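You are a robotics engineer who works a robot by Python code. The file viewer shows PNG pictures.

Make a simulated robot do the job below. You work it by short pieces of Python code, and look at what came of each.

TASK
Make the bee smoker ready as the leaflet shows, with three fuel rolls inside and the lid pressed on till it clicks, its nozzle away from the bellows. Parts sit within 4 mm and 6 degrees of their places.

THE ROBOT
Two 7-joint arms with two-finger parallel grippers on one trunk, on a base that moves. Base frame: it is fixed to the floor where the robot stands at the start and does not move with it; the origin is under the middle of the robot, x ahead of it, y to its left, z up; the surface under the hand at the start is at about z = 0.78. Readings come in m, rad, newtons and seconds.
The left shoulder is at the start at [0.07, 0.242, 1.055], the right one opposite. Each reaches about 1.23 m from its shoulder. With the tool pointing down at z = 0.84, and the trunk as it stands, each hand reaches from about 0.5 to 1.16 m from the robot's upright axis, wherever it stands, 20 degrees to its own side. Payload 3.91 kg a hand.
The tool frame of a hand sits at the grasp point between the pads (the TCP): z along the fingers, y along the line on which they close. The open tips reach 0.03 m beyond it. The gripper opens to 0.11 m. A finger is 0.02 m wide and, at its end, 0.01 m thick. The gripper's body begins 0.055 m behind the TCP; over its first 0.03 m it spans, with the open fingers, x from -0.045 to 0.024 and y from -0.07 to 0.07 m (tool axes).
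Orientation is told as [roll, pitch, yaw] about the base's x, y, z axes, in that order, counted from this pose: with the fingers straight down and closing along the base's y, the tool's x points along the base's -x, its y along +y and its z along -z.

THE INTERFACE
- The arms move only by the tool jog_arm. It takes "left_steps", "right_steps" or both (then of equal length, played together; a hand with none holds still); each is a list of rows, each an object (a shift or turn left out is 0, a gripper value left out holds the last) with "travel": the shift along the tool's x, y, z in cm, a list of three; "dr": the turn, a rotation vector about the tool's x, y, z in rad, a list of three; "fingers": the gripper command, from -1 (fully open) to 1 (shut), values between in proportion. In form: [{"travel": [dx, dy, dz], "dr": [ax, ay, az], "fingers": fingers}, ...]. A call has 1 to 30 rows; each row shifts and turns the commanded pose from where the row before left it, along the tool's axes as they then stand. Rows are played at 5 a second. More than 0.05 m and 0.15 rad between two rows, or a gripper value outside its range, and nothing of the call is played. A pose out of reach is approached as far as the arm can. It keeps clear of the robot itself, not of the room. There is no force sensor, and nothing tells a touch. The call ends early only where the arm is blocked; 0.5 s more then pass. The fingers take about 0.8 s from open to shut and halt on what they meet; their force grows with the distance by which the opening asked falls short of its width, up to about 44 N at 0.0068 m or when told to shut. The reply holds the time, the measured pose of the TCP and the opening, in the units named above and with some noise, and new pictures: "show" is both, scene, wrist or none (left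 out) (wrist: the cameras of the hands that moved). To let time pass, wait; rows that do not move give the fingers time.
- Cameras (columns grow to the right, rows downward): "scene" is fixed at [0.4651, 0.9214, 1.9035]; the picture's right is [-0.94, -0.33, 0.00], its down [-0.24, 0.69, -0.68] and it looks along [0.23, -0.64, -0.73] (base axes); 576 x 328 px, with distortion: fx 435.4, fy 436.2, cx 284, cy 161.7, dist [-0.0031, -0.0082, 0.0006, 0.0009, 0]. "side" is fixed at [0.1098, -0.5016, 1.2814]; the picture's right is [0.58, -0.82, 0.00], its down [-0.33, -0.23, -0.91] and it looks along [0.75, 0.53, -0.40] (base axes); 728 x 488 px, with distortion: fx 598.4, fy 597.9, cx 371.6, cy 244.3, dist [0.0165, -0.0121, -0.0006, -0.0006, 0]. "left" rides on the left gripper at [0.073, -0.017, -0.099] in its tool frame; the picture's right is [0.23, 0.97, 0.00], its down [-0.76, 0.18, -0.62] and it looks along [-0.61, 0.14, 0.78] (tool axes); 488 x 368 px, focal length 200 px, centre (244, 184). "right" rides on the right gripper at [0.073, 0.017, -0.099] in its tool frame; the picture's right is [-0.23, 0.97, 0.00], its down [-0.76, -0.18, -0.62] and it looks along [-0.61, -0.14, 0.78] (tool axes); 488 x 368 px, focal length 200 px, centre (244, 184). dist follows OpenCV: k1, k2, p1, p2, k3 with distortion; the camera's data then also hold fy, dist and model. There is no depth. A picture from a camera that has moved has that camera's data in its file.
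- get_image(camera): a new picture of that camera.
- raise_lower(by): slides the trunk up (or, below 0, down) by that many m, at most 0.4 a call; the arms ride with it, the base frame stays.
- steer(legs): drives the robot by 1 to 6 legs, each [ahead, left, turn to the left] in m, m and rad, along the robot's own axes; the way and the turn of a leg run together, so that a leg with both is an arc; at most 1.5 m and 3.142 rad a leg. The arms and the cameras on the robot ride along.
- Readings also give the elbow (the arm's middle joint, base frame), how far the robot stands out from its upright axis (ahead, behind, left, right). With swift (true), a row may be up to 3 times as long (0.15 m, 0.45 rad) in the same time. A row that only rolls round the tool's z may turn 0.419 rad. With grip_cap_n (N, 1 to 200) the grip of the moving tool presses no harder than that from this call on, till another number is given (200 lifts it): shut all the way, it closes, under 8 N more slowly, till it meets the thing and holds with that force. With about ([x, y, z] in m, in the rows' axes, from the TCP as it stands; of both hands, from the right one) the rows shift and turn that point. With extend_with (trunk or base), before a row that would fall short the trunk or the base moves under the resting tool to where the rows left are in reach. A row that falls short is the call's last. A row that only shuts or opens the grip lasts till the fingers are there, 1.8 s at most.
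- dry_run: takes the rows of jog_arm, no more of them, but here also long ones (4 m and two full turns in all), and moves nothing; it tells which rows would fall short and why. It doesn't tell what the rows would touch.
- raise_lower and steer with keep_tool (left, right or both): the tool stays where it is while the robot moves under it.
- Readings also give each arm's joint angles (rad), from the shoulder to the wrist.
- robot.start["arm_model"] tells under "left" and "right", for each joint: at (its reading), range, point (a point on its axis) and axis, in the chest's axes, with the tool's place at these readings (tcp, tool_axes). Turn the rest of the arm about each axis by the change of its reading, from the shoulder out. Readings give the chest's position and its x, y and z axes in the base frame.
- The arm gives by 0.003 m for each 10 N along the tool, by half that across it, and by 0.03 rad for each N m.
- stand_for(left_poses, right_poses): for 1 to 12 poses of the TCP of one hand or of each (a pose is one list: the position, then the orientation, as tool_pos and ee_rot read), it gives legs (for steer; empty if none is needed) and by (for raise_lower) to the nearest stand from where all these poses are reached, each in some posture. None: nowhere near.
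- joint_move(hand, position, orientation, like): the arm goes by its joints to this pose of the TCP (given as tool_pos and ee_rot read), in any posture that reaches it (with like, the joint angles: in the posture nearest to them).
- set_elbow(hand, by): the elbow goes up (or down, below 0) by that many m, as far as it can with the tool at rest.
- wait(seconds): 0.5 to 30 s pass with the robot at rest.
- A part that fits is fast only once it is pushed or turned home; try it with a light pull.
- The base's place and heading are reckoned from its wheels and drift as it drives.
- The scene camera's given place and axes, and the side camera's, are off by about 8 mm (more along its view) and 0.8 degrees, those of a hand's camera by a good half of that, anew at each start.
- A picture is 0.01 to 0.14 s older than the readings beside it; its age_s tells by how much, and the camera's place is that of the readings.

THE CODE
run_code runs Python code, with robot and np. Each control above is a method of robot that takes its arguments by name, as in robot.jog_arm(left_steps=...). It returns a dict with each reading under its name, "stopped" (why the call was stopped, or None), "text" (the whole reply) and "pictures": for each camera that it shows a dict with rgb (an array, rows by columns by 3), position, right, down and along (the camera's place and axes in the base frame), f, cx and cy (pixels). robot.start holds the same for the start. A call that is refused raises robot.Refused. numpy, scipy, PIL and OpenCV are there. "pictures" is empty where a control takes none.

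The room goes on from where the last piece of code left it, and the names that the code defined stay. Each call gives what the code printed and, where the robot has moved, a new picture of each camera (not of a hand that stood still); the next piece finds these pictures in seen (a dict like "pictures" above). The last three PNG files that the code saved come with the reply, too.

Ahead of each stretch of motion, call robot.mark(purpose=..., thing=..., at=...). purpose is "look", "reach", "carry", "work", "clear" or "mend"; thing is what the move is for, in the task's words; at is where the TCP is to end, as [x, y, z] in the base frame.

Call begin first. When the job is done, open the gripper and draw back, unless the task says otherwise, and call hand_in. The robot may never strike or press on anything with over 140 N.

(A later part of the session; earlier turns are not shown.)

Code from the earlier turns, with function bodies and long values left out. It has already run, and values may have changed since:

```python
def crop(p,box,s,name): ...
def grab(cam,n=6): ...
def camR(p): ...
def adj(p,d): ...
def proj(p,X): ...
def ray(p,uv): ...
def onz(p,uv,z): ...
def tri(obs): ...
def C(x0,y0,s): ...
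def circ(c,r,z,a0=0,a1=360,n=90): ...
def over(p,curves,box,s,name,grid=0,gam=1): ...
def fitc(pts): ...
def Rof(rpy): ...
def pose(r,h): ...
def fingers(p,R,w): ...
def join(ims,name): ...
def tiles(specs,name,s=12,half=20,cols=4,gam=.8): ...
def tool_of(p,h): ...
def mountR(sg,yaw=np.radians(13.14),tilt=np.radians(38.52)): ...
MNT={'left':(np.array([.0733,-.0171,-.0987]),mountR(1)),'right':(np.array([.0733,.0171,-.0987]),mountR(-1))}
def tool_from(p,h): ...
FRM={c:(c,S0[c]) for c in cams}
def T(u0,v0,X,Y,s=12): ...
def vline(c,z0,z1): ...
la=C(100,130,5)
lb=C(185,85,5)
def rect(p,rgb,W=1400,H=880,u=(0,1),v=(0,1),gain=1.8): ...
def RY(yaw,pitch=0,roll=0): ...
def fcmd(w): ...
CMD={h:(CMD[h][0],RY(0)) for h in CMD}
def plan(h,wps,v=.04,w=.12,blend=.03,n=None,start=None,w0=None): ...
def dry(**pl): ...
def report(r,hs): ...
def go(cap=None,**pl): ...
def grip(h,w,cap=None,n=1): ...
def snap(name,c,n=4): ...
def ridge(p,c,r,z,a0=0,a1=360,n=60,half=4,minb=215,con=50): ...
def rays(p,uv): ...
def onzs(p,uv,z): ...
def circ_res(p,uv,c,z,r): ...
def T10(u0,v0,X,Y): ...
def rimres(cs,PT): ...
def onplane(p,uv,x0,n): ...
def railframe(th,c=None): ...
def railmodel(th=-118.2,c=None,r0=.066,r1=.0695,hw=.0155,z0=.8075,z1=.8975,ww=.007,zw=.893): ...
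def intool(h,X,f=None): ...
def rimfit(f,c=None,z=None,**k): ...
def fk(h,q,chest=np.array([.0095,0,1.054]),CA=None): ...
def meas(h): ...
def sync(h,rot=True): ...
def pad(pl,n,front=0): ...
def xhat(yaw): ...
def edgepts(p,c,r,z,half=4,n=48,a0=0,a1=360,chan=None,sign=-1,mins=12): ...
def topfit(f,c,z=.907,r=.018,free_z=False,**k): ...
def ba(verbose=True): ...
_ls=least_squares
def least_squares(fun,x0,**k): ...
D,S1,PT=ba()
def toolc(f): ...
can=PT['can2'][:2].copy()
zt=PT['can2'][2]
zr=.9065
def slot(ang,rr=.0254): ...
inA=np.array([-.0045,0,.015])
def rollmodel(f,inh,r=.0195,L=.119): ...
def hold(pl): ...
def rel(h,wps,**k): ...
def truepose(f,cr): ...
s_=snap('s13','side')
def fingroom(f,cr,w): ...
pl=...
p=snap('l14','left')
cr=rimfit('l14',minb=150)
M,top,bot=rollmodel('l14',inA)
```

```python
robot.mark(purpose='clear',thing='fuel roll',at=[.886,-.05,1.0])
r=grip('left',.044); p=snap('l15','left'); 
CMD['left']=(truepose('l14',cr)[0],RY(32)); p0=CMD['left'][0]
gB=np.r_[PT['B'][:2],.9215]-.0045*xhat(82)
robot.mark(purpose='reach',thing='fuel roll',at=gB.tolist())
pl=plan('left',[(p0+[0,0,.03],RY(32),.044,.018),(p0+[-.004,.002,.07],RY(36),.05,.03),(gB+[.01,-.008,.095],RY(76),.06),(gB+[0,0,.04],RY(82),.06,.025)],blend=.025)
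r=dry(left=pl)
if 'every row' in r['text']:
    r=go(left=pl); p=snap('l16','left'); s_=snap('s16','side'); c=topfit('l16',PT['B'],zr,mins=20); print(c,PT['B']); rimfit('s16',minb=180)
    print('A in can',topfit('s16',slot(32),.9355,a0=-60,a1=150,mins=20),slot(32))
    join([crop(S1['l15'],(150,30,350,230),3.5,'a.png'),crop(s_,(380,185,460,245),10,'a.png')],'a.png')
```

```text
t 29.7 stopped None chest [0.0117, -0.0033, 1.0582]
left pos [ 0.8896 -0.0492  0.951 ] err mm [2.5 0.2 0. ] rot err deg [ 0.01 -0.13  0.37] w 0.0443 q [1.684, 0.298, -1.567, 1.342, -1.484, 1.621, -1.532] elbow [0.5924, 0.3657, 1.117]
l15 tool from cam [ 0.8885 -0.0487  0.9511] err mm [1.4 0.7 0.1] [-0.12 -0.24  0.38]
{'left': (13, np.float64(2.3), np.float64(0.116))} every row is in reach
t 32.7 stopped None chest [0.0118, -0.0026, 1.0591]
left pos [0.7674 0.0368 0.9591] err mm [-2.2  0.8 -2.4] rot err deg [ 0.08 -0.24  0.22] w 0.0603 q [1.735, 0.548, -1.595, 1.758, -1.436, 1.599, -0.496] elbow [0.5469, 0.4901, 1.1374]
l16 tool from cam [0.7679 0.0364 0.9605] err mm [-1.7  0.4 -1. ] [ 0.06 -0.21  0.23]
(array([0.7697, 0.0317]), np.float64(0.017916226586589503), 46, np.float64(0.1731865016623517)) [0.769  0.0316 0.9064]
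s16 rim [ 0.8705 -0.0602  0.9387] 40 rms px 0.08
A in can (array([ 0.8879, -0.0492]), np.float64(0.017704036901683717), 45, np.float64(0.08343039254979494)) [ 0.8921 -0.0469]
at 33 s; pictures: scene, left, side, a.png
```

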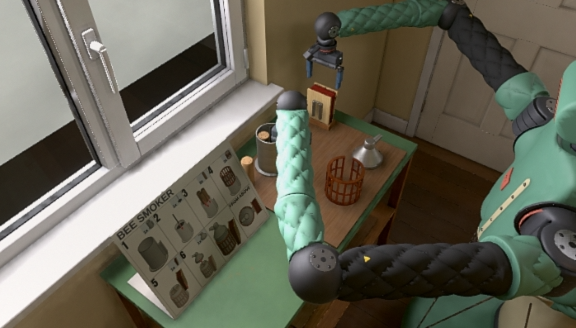

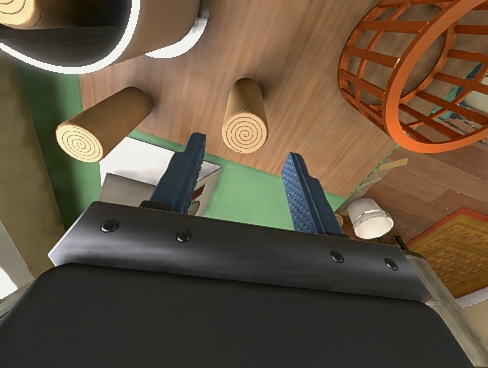

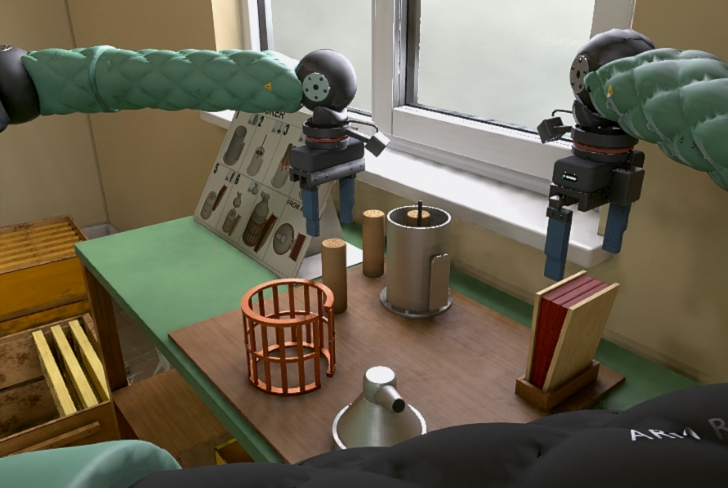

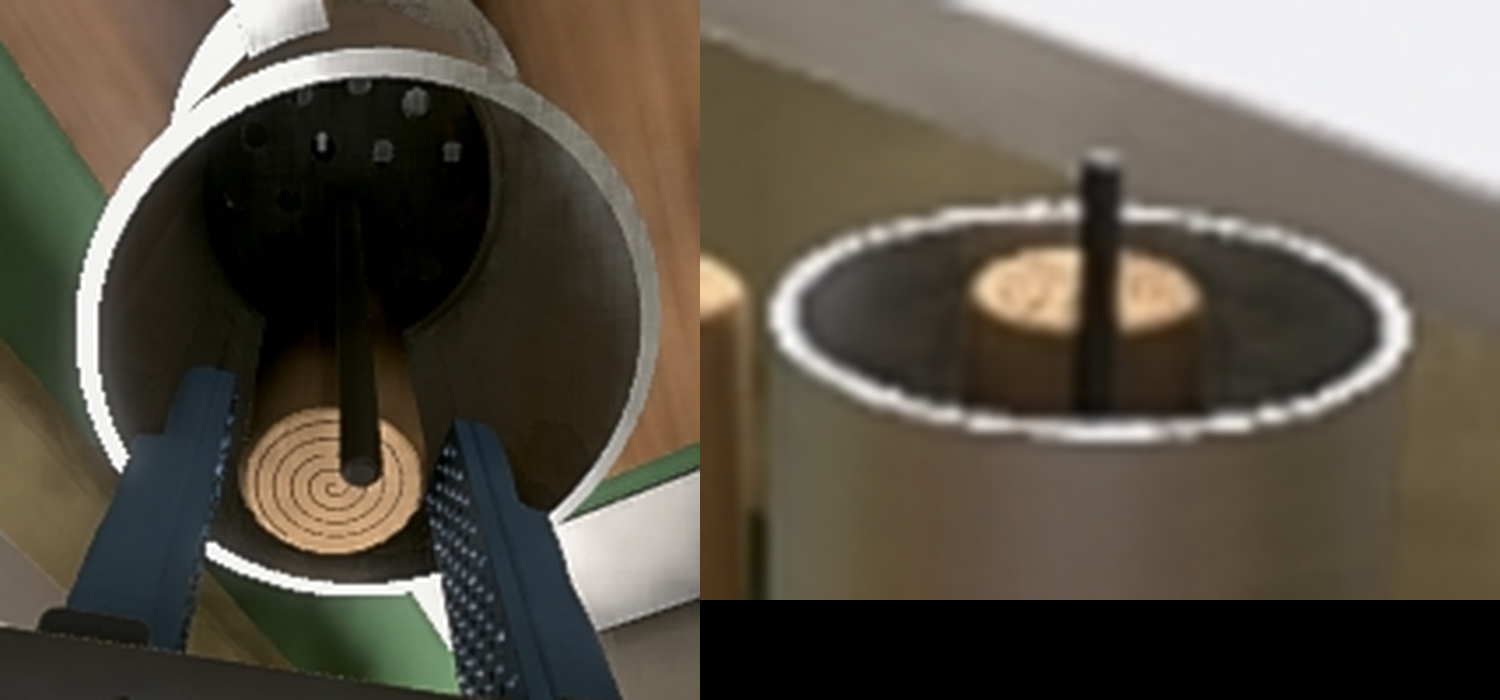

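```python
def pickroll(k,yaw,off,f0,f1,c):
    tp,tR=toolc(f0); d=PT[k][:2]-c[0]; CMD['left']=(tp+np.r_[d,0],tR)
    g=np.r_[PT[k][:2],.9215]-off*xhat(yaw)
    pl=plan('left',[(g+[-.0005,0,.022],RY(yaw),.057),(g+[-.0007,0,0],RY(yaw),.05)],v=.018,blend=.01)
    go(left=pl); p=snap(f1,'left'); c=topfit(f1,PT[k],zr,mins=20); tp,tR=toolc(f1); inh=(np.r_[c[0],zr]-tp)@tR; print('in hand',inh)
    over(p,[circ(c[0],c[1],zr)]+fingers(tp,tR,.051),(160,70,340,240),5,'a.png'); return inh
inB=pickroll('B',82,.005,'l16','l17',c)
if abs(inB[1])<.0018 and abs(inB[0]-.005)<.0018:
    grip('left',0,cap=25); p=snap('l18','left'); c=topfit('l18',PT['B'],zr,mins=20); tp,tR=toolc('l18'); inB2=(np.r_[c[0],zr]-tp)@tR; print(inB2)
```

```text
t 33.7 stopped None chest [0.0119, -0.0025, 1.0591]
left pos [0.7709 0.037  0.9224] err mm [1.9 0.5 0.9] rot err deg [ 0.15 -0.14 -0.24] w 0.0502 q [1.695, 0.546, -1.614, 1.756, -1.475, 1.569, -0.508] elbow [0.5496, 0.4895, 1.1172]
l17 tool from cam [0.7704 0.0373 0.9236] err mm [1.4 0.7 2.1] [ 0.22 -0.09 -0.38]
in hand [0.0049 0.0017 0.0171]
t 35.0 stopped None chest [0.0117, -0.0024, 1.0591]
left pos [0.7704 0.0372 0.9227] err mm [1.4 0.7 1.2] rot err deg [ 0.01  0.06 -0.01] w 0.0382 q [1.693, 0.548, -1.613, 1.758, -1.473, 1.566, -0.501] elbow [0.55, 0.4903, 1.1145]
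l18 tool from cam [0.7695 0.0362 0.9231] err mm [ 0.5 -0.4  1.6] [-0.05 -0.06  0.06]
[ 0.0045 -0.0002  0.0166]
at 35 s; pictures: scene, left, side, a.png
```

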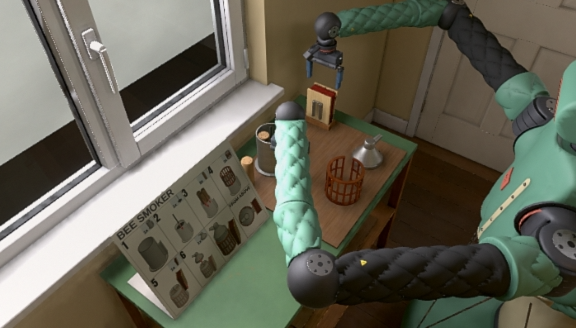

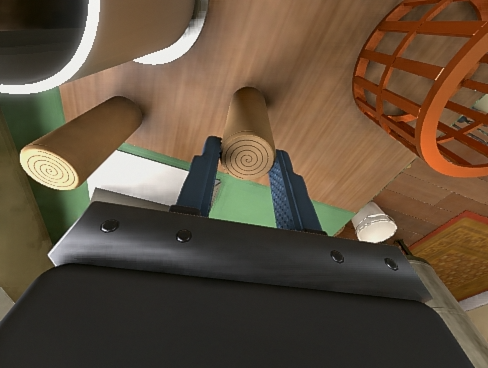

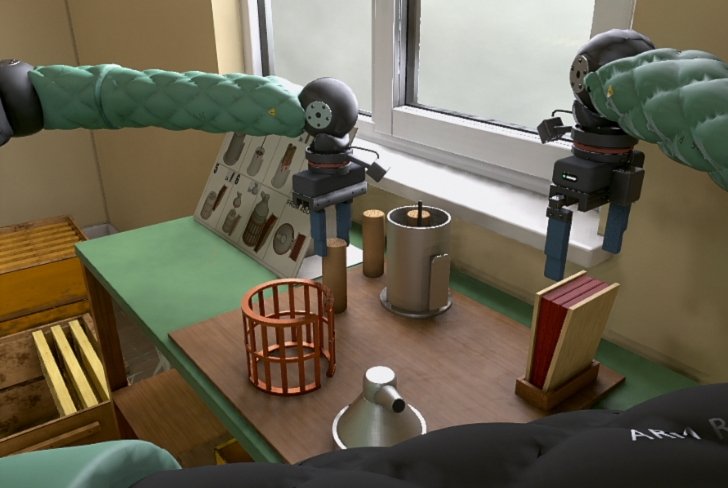

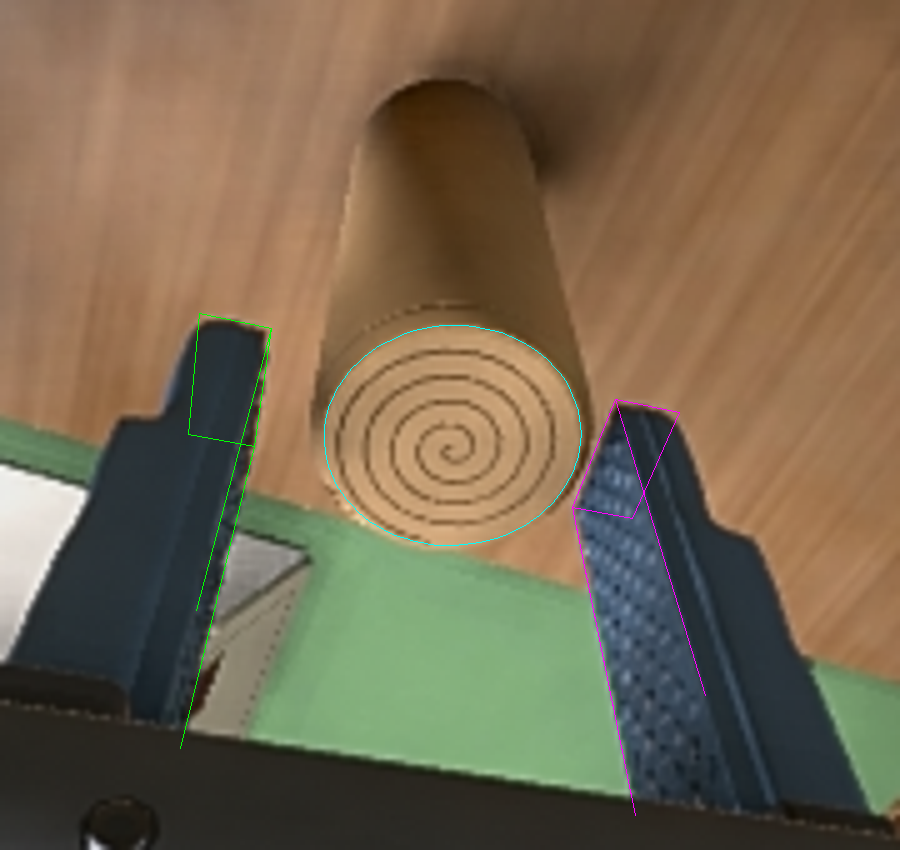

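```python
inB=np.array([.005,0,.0163])
sync('left'); p0=CMD['left'][0]
tB=np.r_[slot(-88),0]-RY(92)@np.array([inB[0],0,0])
robot.mark(purpose='carry',thing='fuel roll',at=[tB[0],tB[1],.951])
pl=hold(plan('left',[(p0+[0,0,.06],RY(82),None,.03),([.79,.005,1.105],RY(86)),([tB[0]-.018,tB[1]+.012,1.116],RY(92)),([tB[0],tB[1],1.105],RY(92),None,.02)],blend=.04))
r=dry(left=pl)
def rollcheck(fl,fs,inh,ang,minb=170):
    p=snap(fl,'left'); s_=snap(fs,'side'); cr=rimfit(fl,minb=minb); rimfit(fs,minb=180)
    M,top,bot=rollmodel(fl,inh); print('top z',top[2],'rel top',top[:2]-cr[:2],'rel bot',bot[:2]-cr[:2],'want',slot(ang)-can,'fingers',fingroom(fl,cr,.044))
    dd=np.r_[can,zt]-cr
    join([over(p,M+[circ(cr,.0483,cr[2])],(160,0,340,210),4.4,'a.png'),over(s_,[m+dd for m in M],(380,100,470,240),6.6,'a.png')],'a.png'); return cr
if 'every row' in r['text']:
    r=go(left=pl); cr=rollcheck('l19','s19',inB,-88)
```

```text
{'left': (11, np.float64(3.7), np.float64(0.04))} every row is in reach
t 37.7 stopped None chest [0.0107, -0.0025, 1.0582]
left pos [ 0.87   -0.0817  1.1052] err mm [-1.3 -0.9  0.2] rot err deg [-0.11 -0.    0.02] w 0.0382 q [1.857, 0.232, -1.543, 1.262, -1.339, 1.733, -0.482] elbow [0.5805, 0.3309, 1.2103]
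l19 tool from cam [ 0.8697 -0.0818  1.1043] err mm [-1.6 -1.  -0.7] [-0.1  -0.   -0.08]
l19 rim [ 0.8709 -0.0604  0.9382] 24 rms px 0.23
s19 rim [ 0.8704 -0.0603  0.9387] 40 rms px 0.11
top z 1.0879795061569144 rel top [-0.0011 -0.0265] rel bot [-0.0011 -0.0267] want [ 0.0009 -0.0254] fingers [np.float64(46.7), np.float64(43.8), np.float64(36.3), np.float64(32.6)]
at 38 s; pictures: scene, left, side, a.png
```

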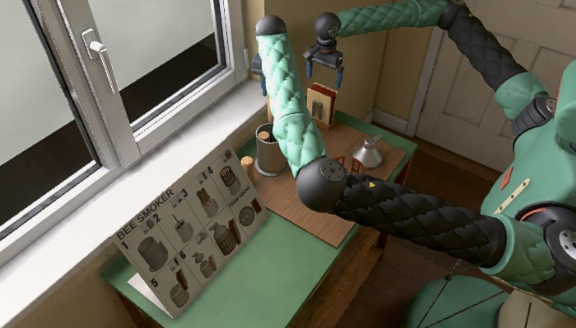

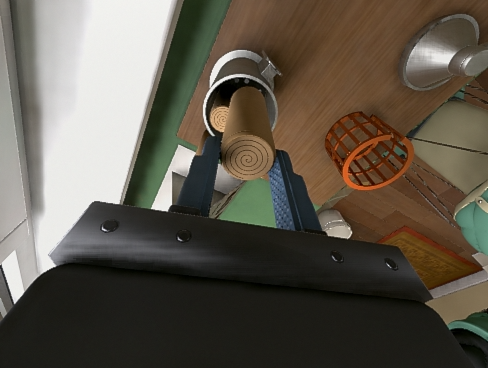

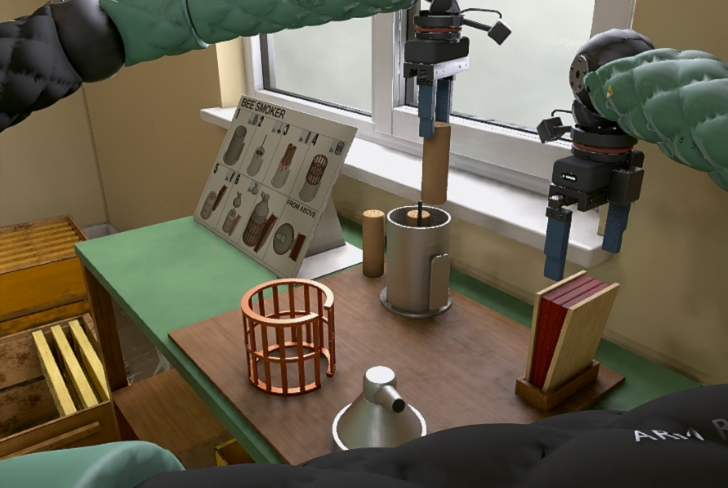

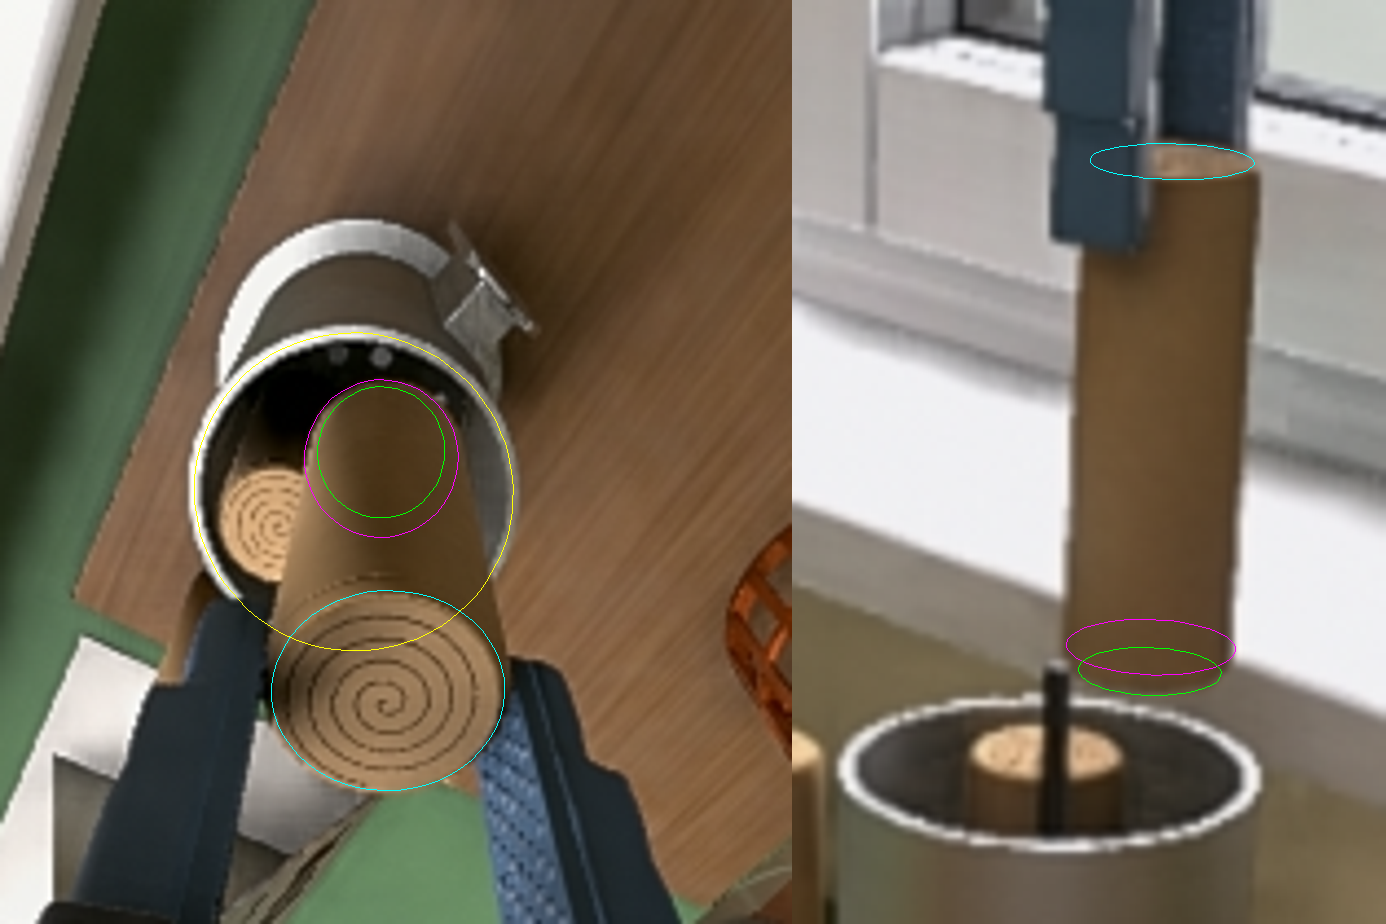

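```python
CMD['left']=(truepose('l19',cr)[0],RY(92))
pl=hold(rel('left',[([.0016,.001,-.008],None,None,.008),([.0014,.001,-.06],None,None,.018)],blend=.005))
r=go(left=pl); cr=rollcheck('l20','s20',inB,-88)
```

```text
t 39.2 stopped None chest [0.0107, -0.0025, 1.0582]
left pos [ 0.8734 -0.0817  1.044 ] err mm [ 2.7 -0.9 -0.8] rot err deg [0.   0.   0.02] w 0.0382 q [1.799, 0.25, -1.567, 1.304, -1.379, 1.679, -0.469] elbow [0.5889, 0.3401, 1.1795]
l20 tool from cam [ 0.8733 -0.079   1.0444] err mm [ 2.6  1.8 -0.3] [0.   0.02 0.  ]
l20 rim [ 0.8713 -0.0595  0.937 ] 19 rms px 0.07
s20 rim [ 0.8708 -0.06    0.9385] 31 rms px 0.09
top z 1.0281102751073583 rel top [ 0.0022 -0.0246] rel bot [ 0.0022 -0.0246] want [ 0.0009 -0.0254] fingers [np.float64(43.0), np.float64(45.0), np.float64(32.6), np.float64(35.2)]
at 39 s; pictures: scene, left, side, a.png
```

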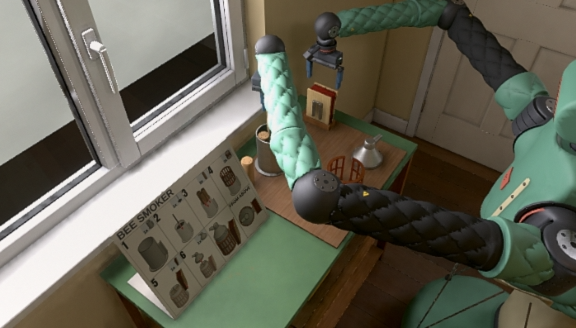

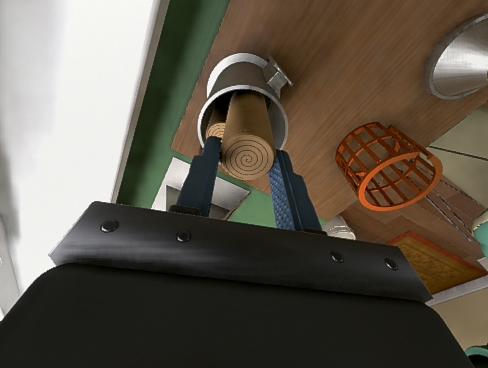

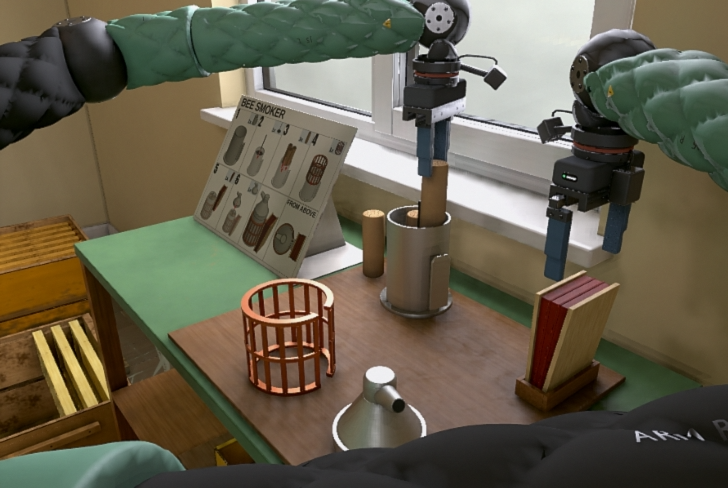

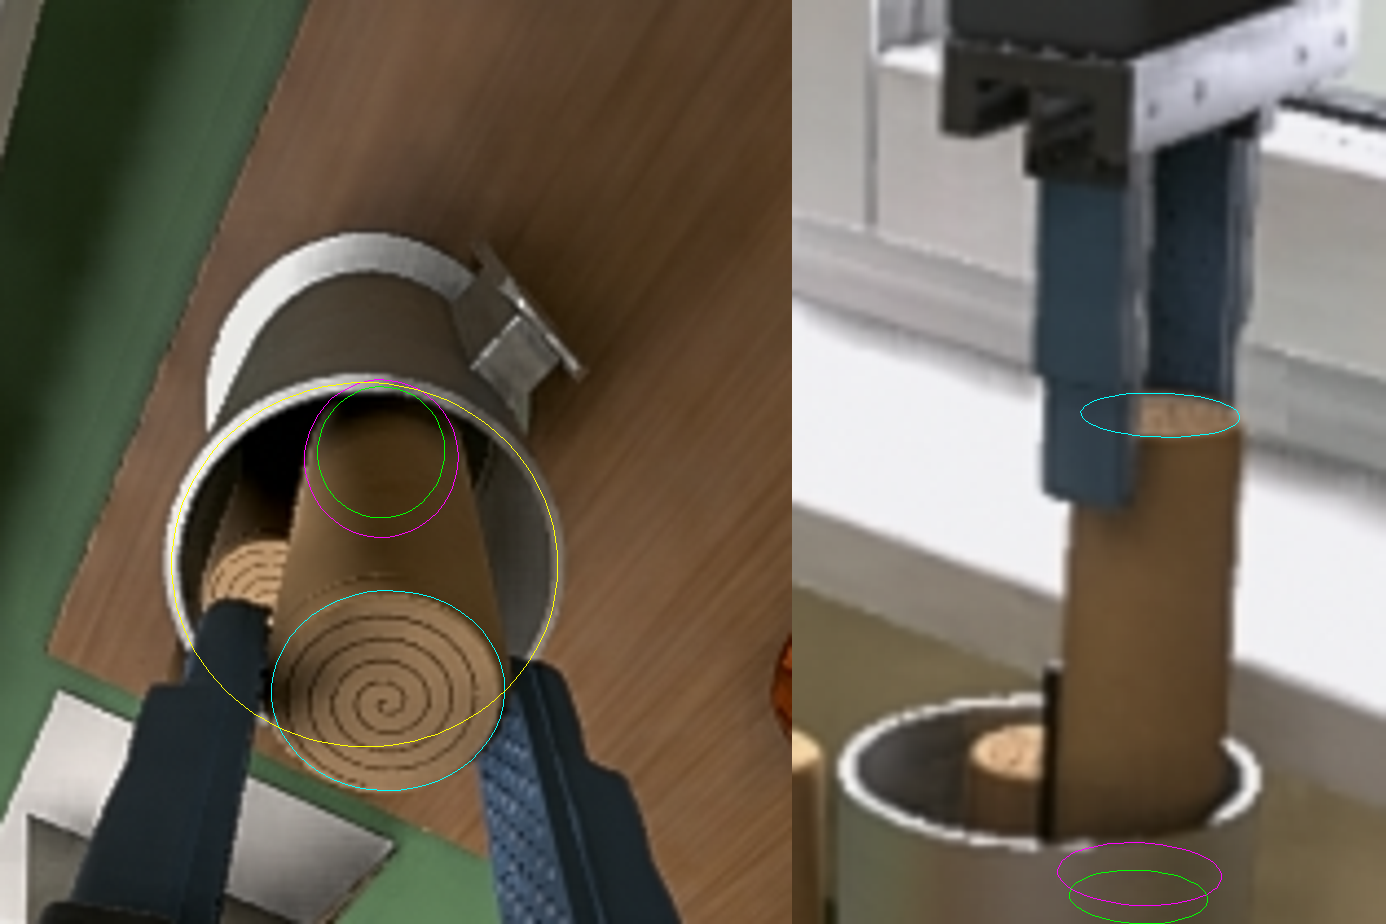

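```python
CMD['left']=(truepose('l20',cr)[0],RY(92)); print(CMD['left'][0],meas('left')[0])
pl=hold(rel('left',[([-.0014,-.0007,-.02],None,None,.02),([-.0028,-.001,.978-CMD['left'][0][2]],None,None,.022)]))
r=go(left=pl); cr=rollcheck('l21','s21',inB,-88)
```

```text
[ 0.8726 -0.08    1.0461] [ 0.8734 -0.0804  1.0442]
t 40.5 stopped None chest [0.0108, -0.0025, 1.0582]
left pos [ 0.8699 -0.0814  0.9767] err mm [ 0.1 -0.4 -1.3] rot err deg [0.   0.   0.02] w 0.0382 q [1.737, 0.264, -1.597, 1.353, -1.426, 1.614, -0.445] elbow [0.5936, 0.3484, 1.1457]
l21 tool from cam [ 0.8699 -0.08    0.9753] err mm [ 0.1  0.9 -2.7] [ 0.   -0.04 -0.06]
l21 rim [ 0.8715 -0.0587  0.9372] 14 rms px 0.08
s21 rim [ 0.8708 -0.06    0.9385] 30 rms px 0.1
top z 0.9589885769292454 rel top [-0.0014 -0.0264] rel bot [-0.0013 -0.0263] want [ 0.0009 -0.0254] fingers [np.float64(46.8), np.float64(43.5), np.float64(36.5), np.float64(32.3)]
at 41 s; pictures: scene, left, side, a.png
```

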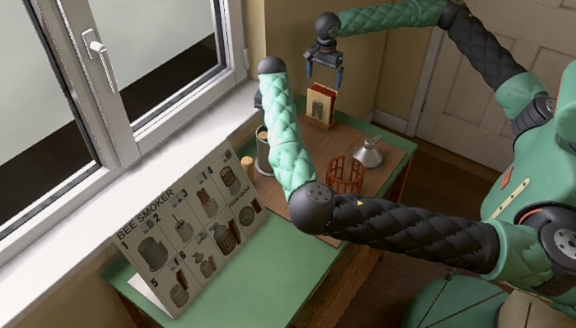

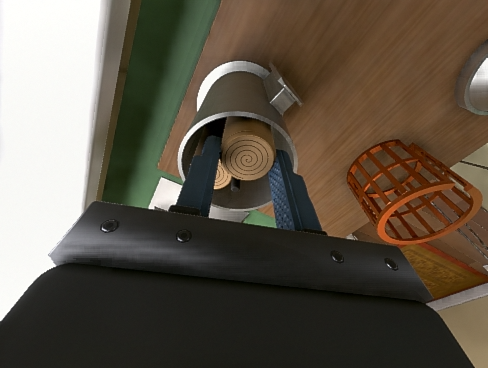

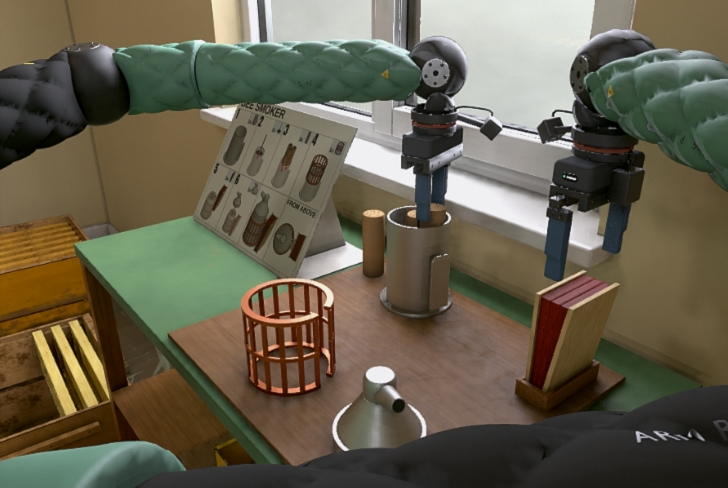

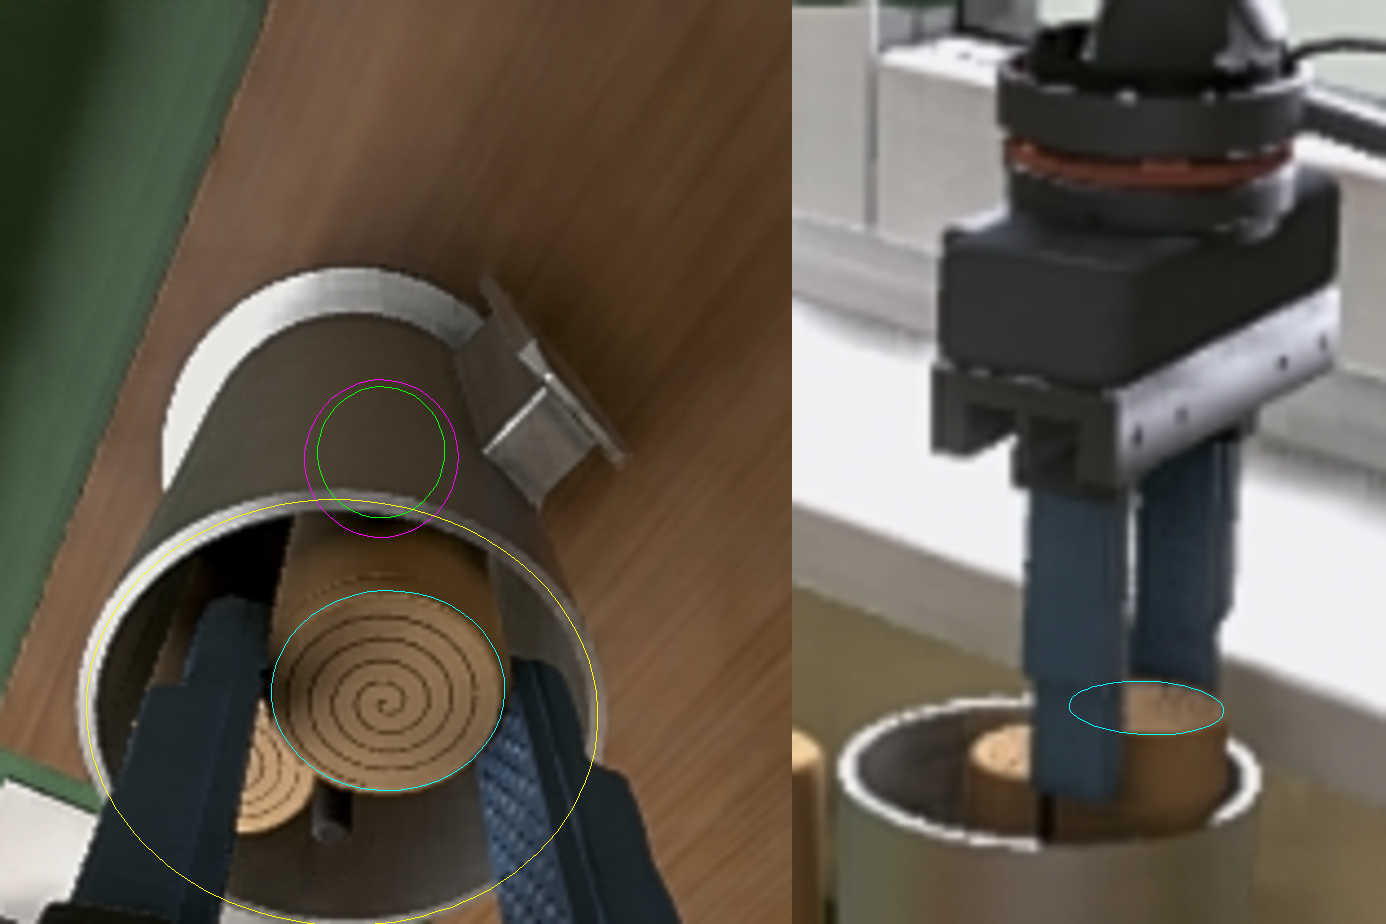

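```python
def rimfit2(f,z=None,**k):
    """inner edge of the rim (bright rim against the dark inside)"""
    p=S1[f]; q=np.r_[can,zt]
    for hf in [5,3,2]:
        uv=edgepts(p,q[:2],.0466,q[2],half=hf,n=120,sign=1,mins=12,chan=lambda a:a.min(2),**k)
        s=_ls(lambda q:np.r_[circ_res(p,uv,q[:2],q[2],.0466),(q[2]-zt)/.003],q,loss='cauchy',f_scale=.3,x_scale=.001); q=s.x
    print(f,'rim2',q,len(uv),np.round(np.median(np.abs(s.fun)),2)); return q
for f in ['l11','l12','l13','l14','l19','l20','l21']: rimfit2(f)
cr=rimfit2('l21'); p=S1['l21']
X=onz(p,C(160,0,4.4)(330,828),cr[2]+.0264); print('rod rel',X[:2]-cr[:2])
M,top,bot=rollmodel('l21',inB); print(top[:2]-cr[:2],fingroom('l21',cr,.044))
over(p,[circ(cr,.0466,cr[2]),circ(cr,.05,cr[2])],(170,100,310,220),8,'a.png',gam=.6)
```

```text
l11 rim2 [ 0.8713 -0.0589  0.9384] 101 0.1
l12 rim2 [ 0.8709 -0.0598  0.9382] 101 0.09
l13 rim2 [ 0.871  -0.0613  0.9388] 99 0.12
l14 rim2 [ 0.871  -0.059   0.9395] 102 0.12
l19 rim2 [ 0.8708 -0.0603  0.9383] 97 0.11
l20 rim2 [ 0.8712 -0.0597  0.938 ] 96 0.12
l21 rim2 [ 0.8714 -0.0588  0.9374] 92 0.12
l21 rim2 [ 0.8714 -0.0588  0.9374] 92 0.12
rod rel [ 0.0021 -0.0024]
[-0.0014 -0.0262] [np.float64(46.7), np.float64(43.4), np.float64(36.5), np.float64(32.2)]
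at 41 s; pictures: a.png
```

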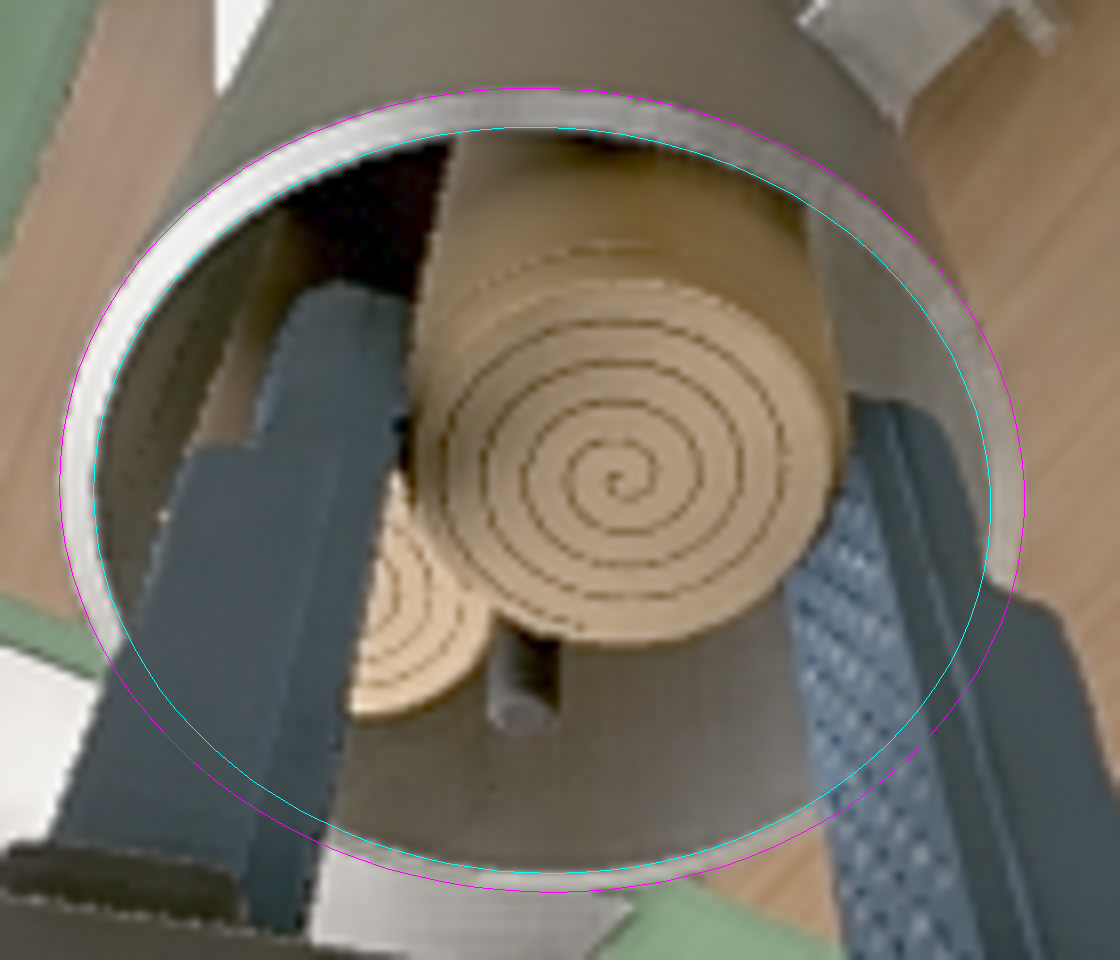

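```python
rimfit=lambda f,**k: rimfit2(f)
CMD['left']=(truepose('l21',cr)[0],RY(92))
pl=hold(rel('left',[([.0012,.001,-.005],None,None,.005),([.0012,.0011,.951-CMD['left'][0][2]],None,None,.01)],blend=.003))
r=go(left=pl); p=snap('l22','left'); cr=rimfit2('l22'); M,top,bot=rollmodel('l22',inB); print('rel',top[:2]-cr[:2],truepose('l22',cr)[0],fingroom('l22',cr,.044))
over(p,M+[circ(cr,.0466,cr[2])],(150,50,350,230),4.5,'a.png')
```

```text
t 41.8 stopped None chest [0.0118, -0.0024, 1.0603]
left pos [ 0.8715 -0.0795  0.9497] err mm [ 1.3  1.  -1.3] rot err deg [-0.11 -0.    0.02] w 0.0382 q [1.717, 0.267, -1.621, 1.36, -1.438, 1.581, -0.445] elbow [0.5973, 0.3487, 1.1353]
l22 tool from cam [ 0.8703 -0.0783  0.9497] err mm [ 0.1  2.2 -1.3] [0.03 0.05 0.04]
l22 rim2 [ 0.8699 -0.0594  0.9382] 69 0.09
rel [ 0.0006 -0.0239] [ 0.871  -0.0793  0.9503] [np.float64(43.7), np.float64(43.3), np.float64(34.0), np.float64(33.4)]
at 42 s; pictures: scene, left, side, a.png
```

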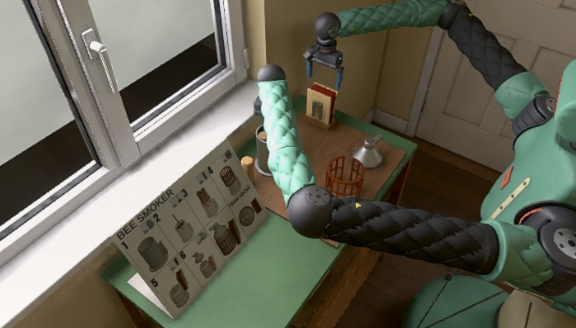

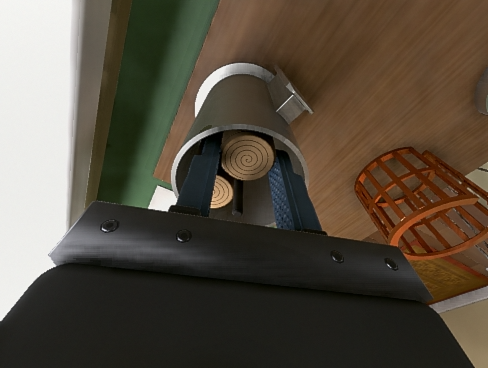

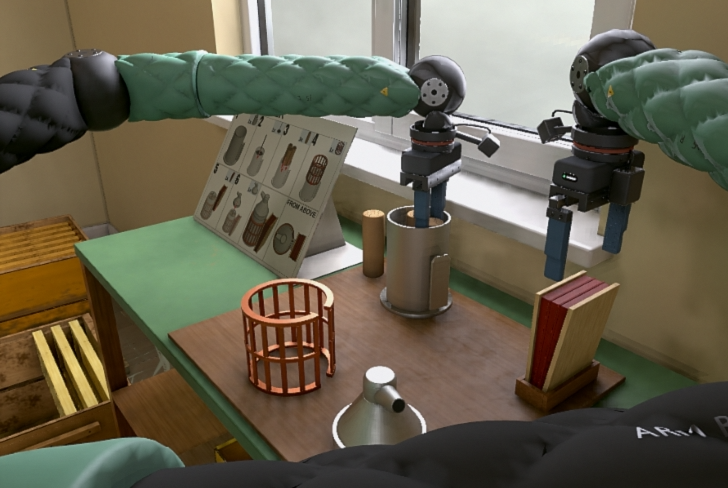

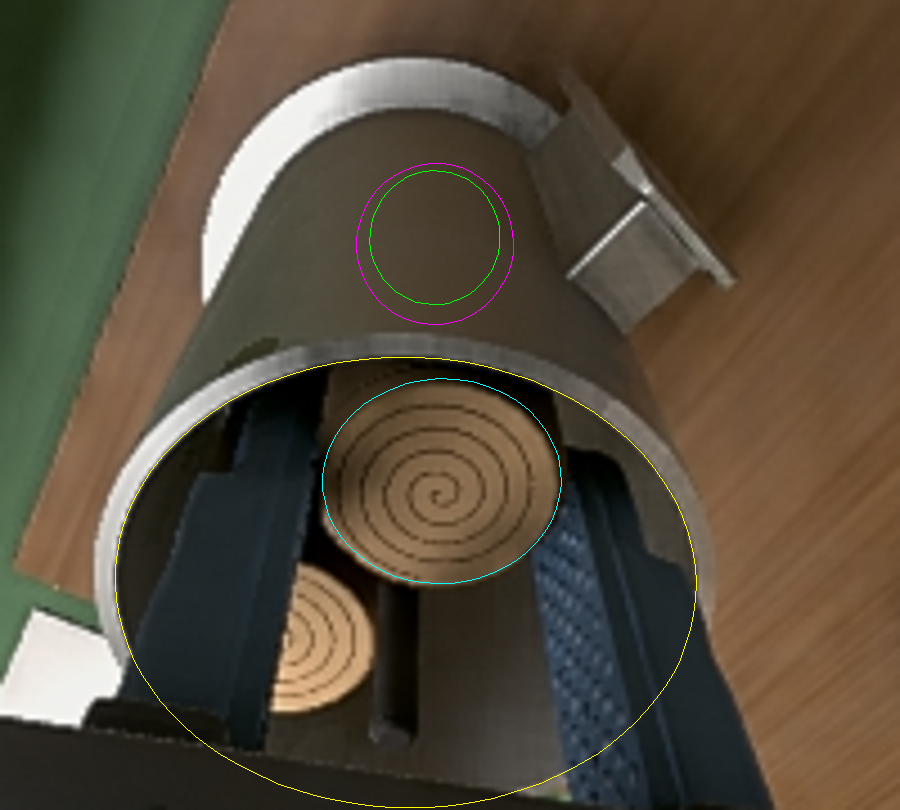

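```python
TR=tri([(S1['side'],lb(862,216)),(S1['scene'],la(640,38)),(S1['r4'],(424,165))]); ey=np.array([np.sin(np.radians(15.8)),np.cos(np.radians(15.8))])
gC=np.r_[PT['C'][:2],.9215]+.005*xhat(75)
print('leaflet corner',TR,'lateral room',(TR[:2]-gC[:2])@ey)
robot.mark(purpose='clear',thing='fuel roll',at=[.871,-.079,1.0])
r=grip('left',.044); p=snap('l23','left'); cr=rimfit2('l23')
CMD['left']=(truepose('l23',cr)[0],RY(92)); p0=CMD['left'][0]
robot.mark(purpose='reach',thing='fuel roll',at=gC.tolist())
pl=plan('left',[(p0+[0,0,.03],RY(92),.044,.018),(p0+[.001,.003,.068],RY(91),.05,.03),(gC+[-.006,-.018,.09],RY(77),.06,.03),(gC+[0,-.001,.04],RY(75),.06,.02)],blend=.022)
r=dry(left=pl)
if 'every row' in r['text'] and (TR[:2]-gC[:2])@ey>.058:
    r=go(left=pl); p=snap('l24','left'); s_=snap('s24','side'); c=topfit('l24',PT['C'],zr,mins=20); print(c,PT['C']); rimfit2('s24')
    join([crop(S1['l23'],(150,50,350,230),3.5,'a.png'),crop(s_,(320,60,480,250),4,'a.png')],'a.png')
```

```text
leaflet corner [0.938  0.1075 1.0449] lateral room 0.06392533417411063
t 43.2 stopped None chest [0.0117, -0.0023, 1.0603]
left pos [ 0.8716 -0.0793  0.95  ] err mm [ 1.4  1.2 -1. ] rot err deg [-0.29  0.05  0.02] w 0.0442 q [1.716, 0.269, -1.62, 1.36, -1.436, 1.58, -0.447] elbow [0.5973, 0.3487, 1.1353]
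l23 tool from cam [ 0.8715 -0.0793  0.9515] err mm [1.3 1.2 0.5] [-0.25  0.05 -0.01]
l23 rim2 [ 0.871  -0.0606  0.9398] 67 0.11
{'left': (11, np.float64(2.9), np.float64(0.064))} every row is in reach
t 45.8 stopped None chest [0.0117, -0.0027, 1.0588]
left pos [0.9101 0.0455 0.9629] err mm [ 1.6 -2.9  1.4] rot err deg [-0.06  0.01 -0.06] w 0.06 q [1.707, 0.421, -1.593, 1.36, -1.464, 1.62, -0.894] elbow [0.5719, 0.4294, 1.1271]
l24 tool from cam [0.9104 0.046  0.961 ] err mm [ 1.9 -2.3 -0.5] [ 0.01 -0.06  0.02]
(array([0.9108, 0.053 ]), np.float64(0.017386047362571183), 28, np.float64(0.07050982952914345)) [0.9098 0.0542 0.9065]
s24 rim2 [ 0.8848 -0.0519  0.9323] 118 0.22
at 46 s; pictures: scene, left, side, a.png
```

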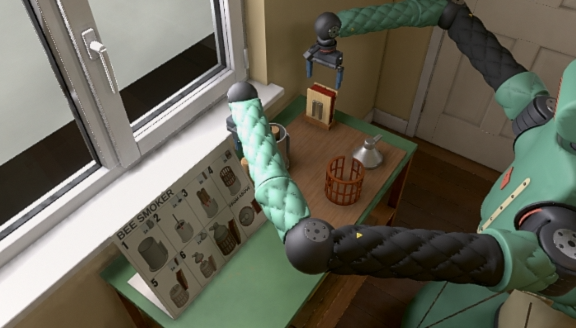

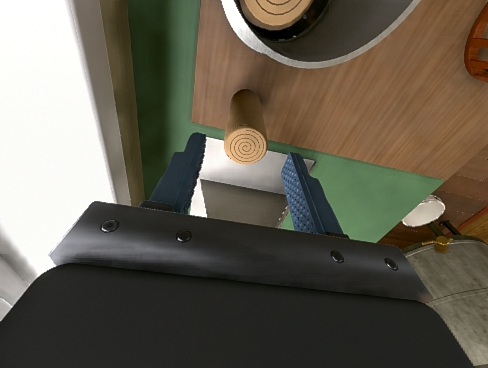

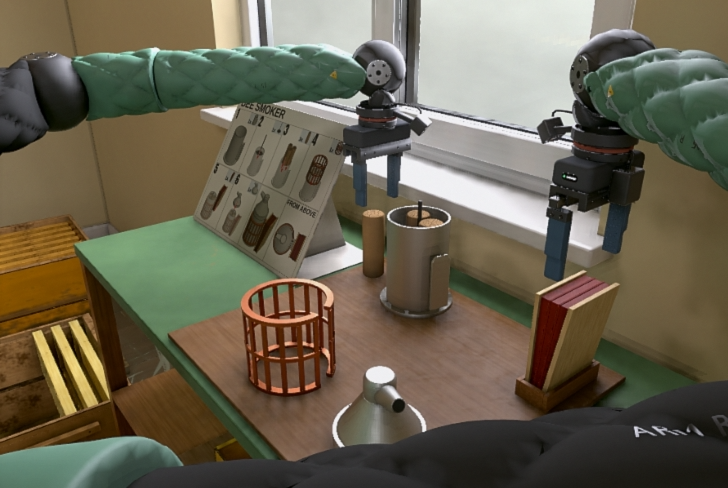

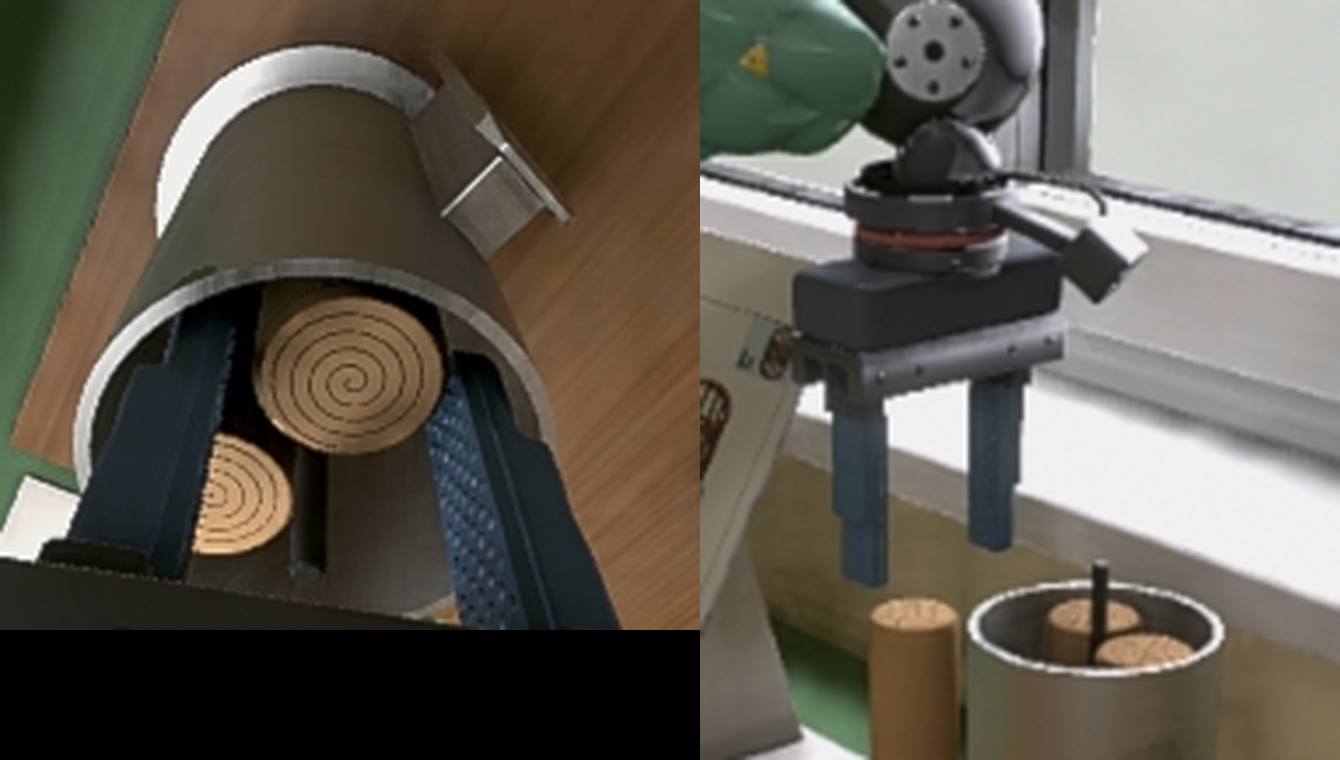

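```python
def rimfit(f,**k):
    if FRM[f][0] in MNT: return rimfit2(f)
    uv=ridge(S1[f],can,.0483,zt,minb=180)
    s=_ls(lambda q:circ_res(S1[f],uv,q,zt,.0483),can,loss='soft_l1',f_scale=.3,x_scale=.001); print(f,'rim',s.x,len(uv)); return np.r_[s.x,zt]
rimfit('s8');rimfit('s24')
inC=pickroll('C',75,-.005,'l24','l25',c)
if abs(inC[1])<.0018 and abs(inC[0]+.005)<.0018:
    grip('left',0,cap=25); p=snap('l26','left'); c=topfit('l26',PT['C'],zr,mins=20); tp,tR=toolc('l26'); inC2=(np.r_[c[0],zr]-tp)@tR; print(inC2)
```

```text
s8 rim [ 0.8704 -0.0603] 43
s24 rim [ 0.8705 -0.0602] 38
t 46.9 stopped None chest [0.0117, -0.0014, 1.0609]
left pos [0.9071 0.0503 0.9212] err mm [-0.7  0.9 -0.3] rot err deg [-0.03  0.13 -0.17] w 0.0501 q [1.676, 0.431, -1.621, 1.381, -1.484, 1.576, -0.887] elbow [0.5738, 0.4378, 1.112]
l25 tool from cam [0.9065 0.0502 0.9216] err mm [-1.3  0.8  0.1] [ 0.11  0.03 -0.09]
in hand [-0.0054 -0.0014  0.0152]
t 48.2 stopped None chest [0.0114, -0.0015, 1.0609]
left pos [0.9069 0.05   0.9213] err mm [-0.9  0.6 -0.2] rot err deg [-0.14  0.16 -0.17] w 0.0378 q [1.674, 0.431, -1.62, 1.381, -1.484, 1.576, -0.887] elbow [0.5742, 0.4346, 1.1137]
l26 tool from cam [0.9063 0.0499 0.9217] err mm [-1.5  0.5  0.2] [-0.    0.1  -0.12]
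[-0.0038  0.0005  0.0152]
at 48 s; pictures: scene, left, side, a.png
```

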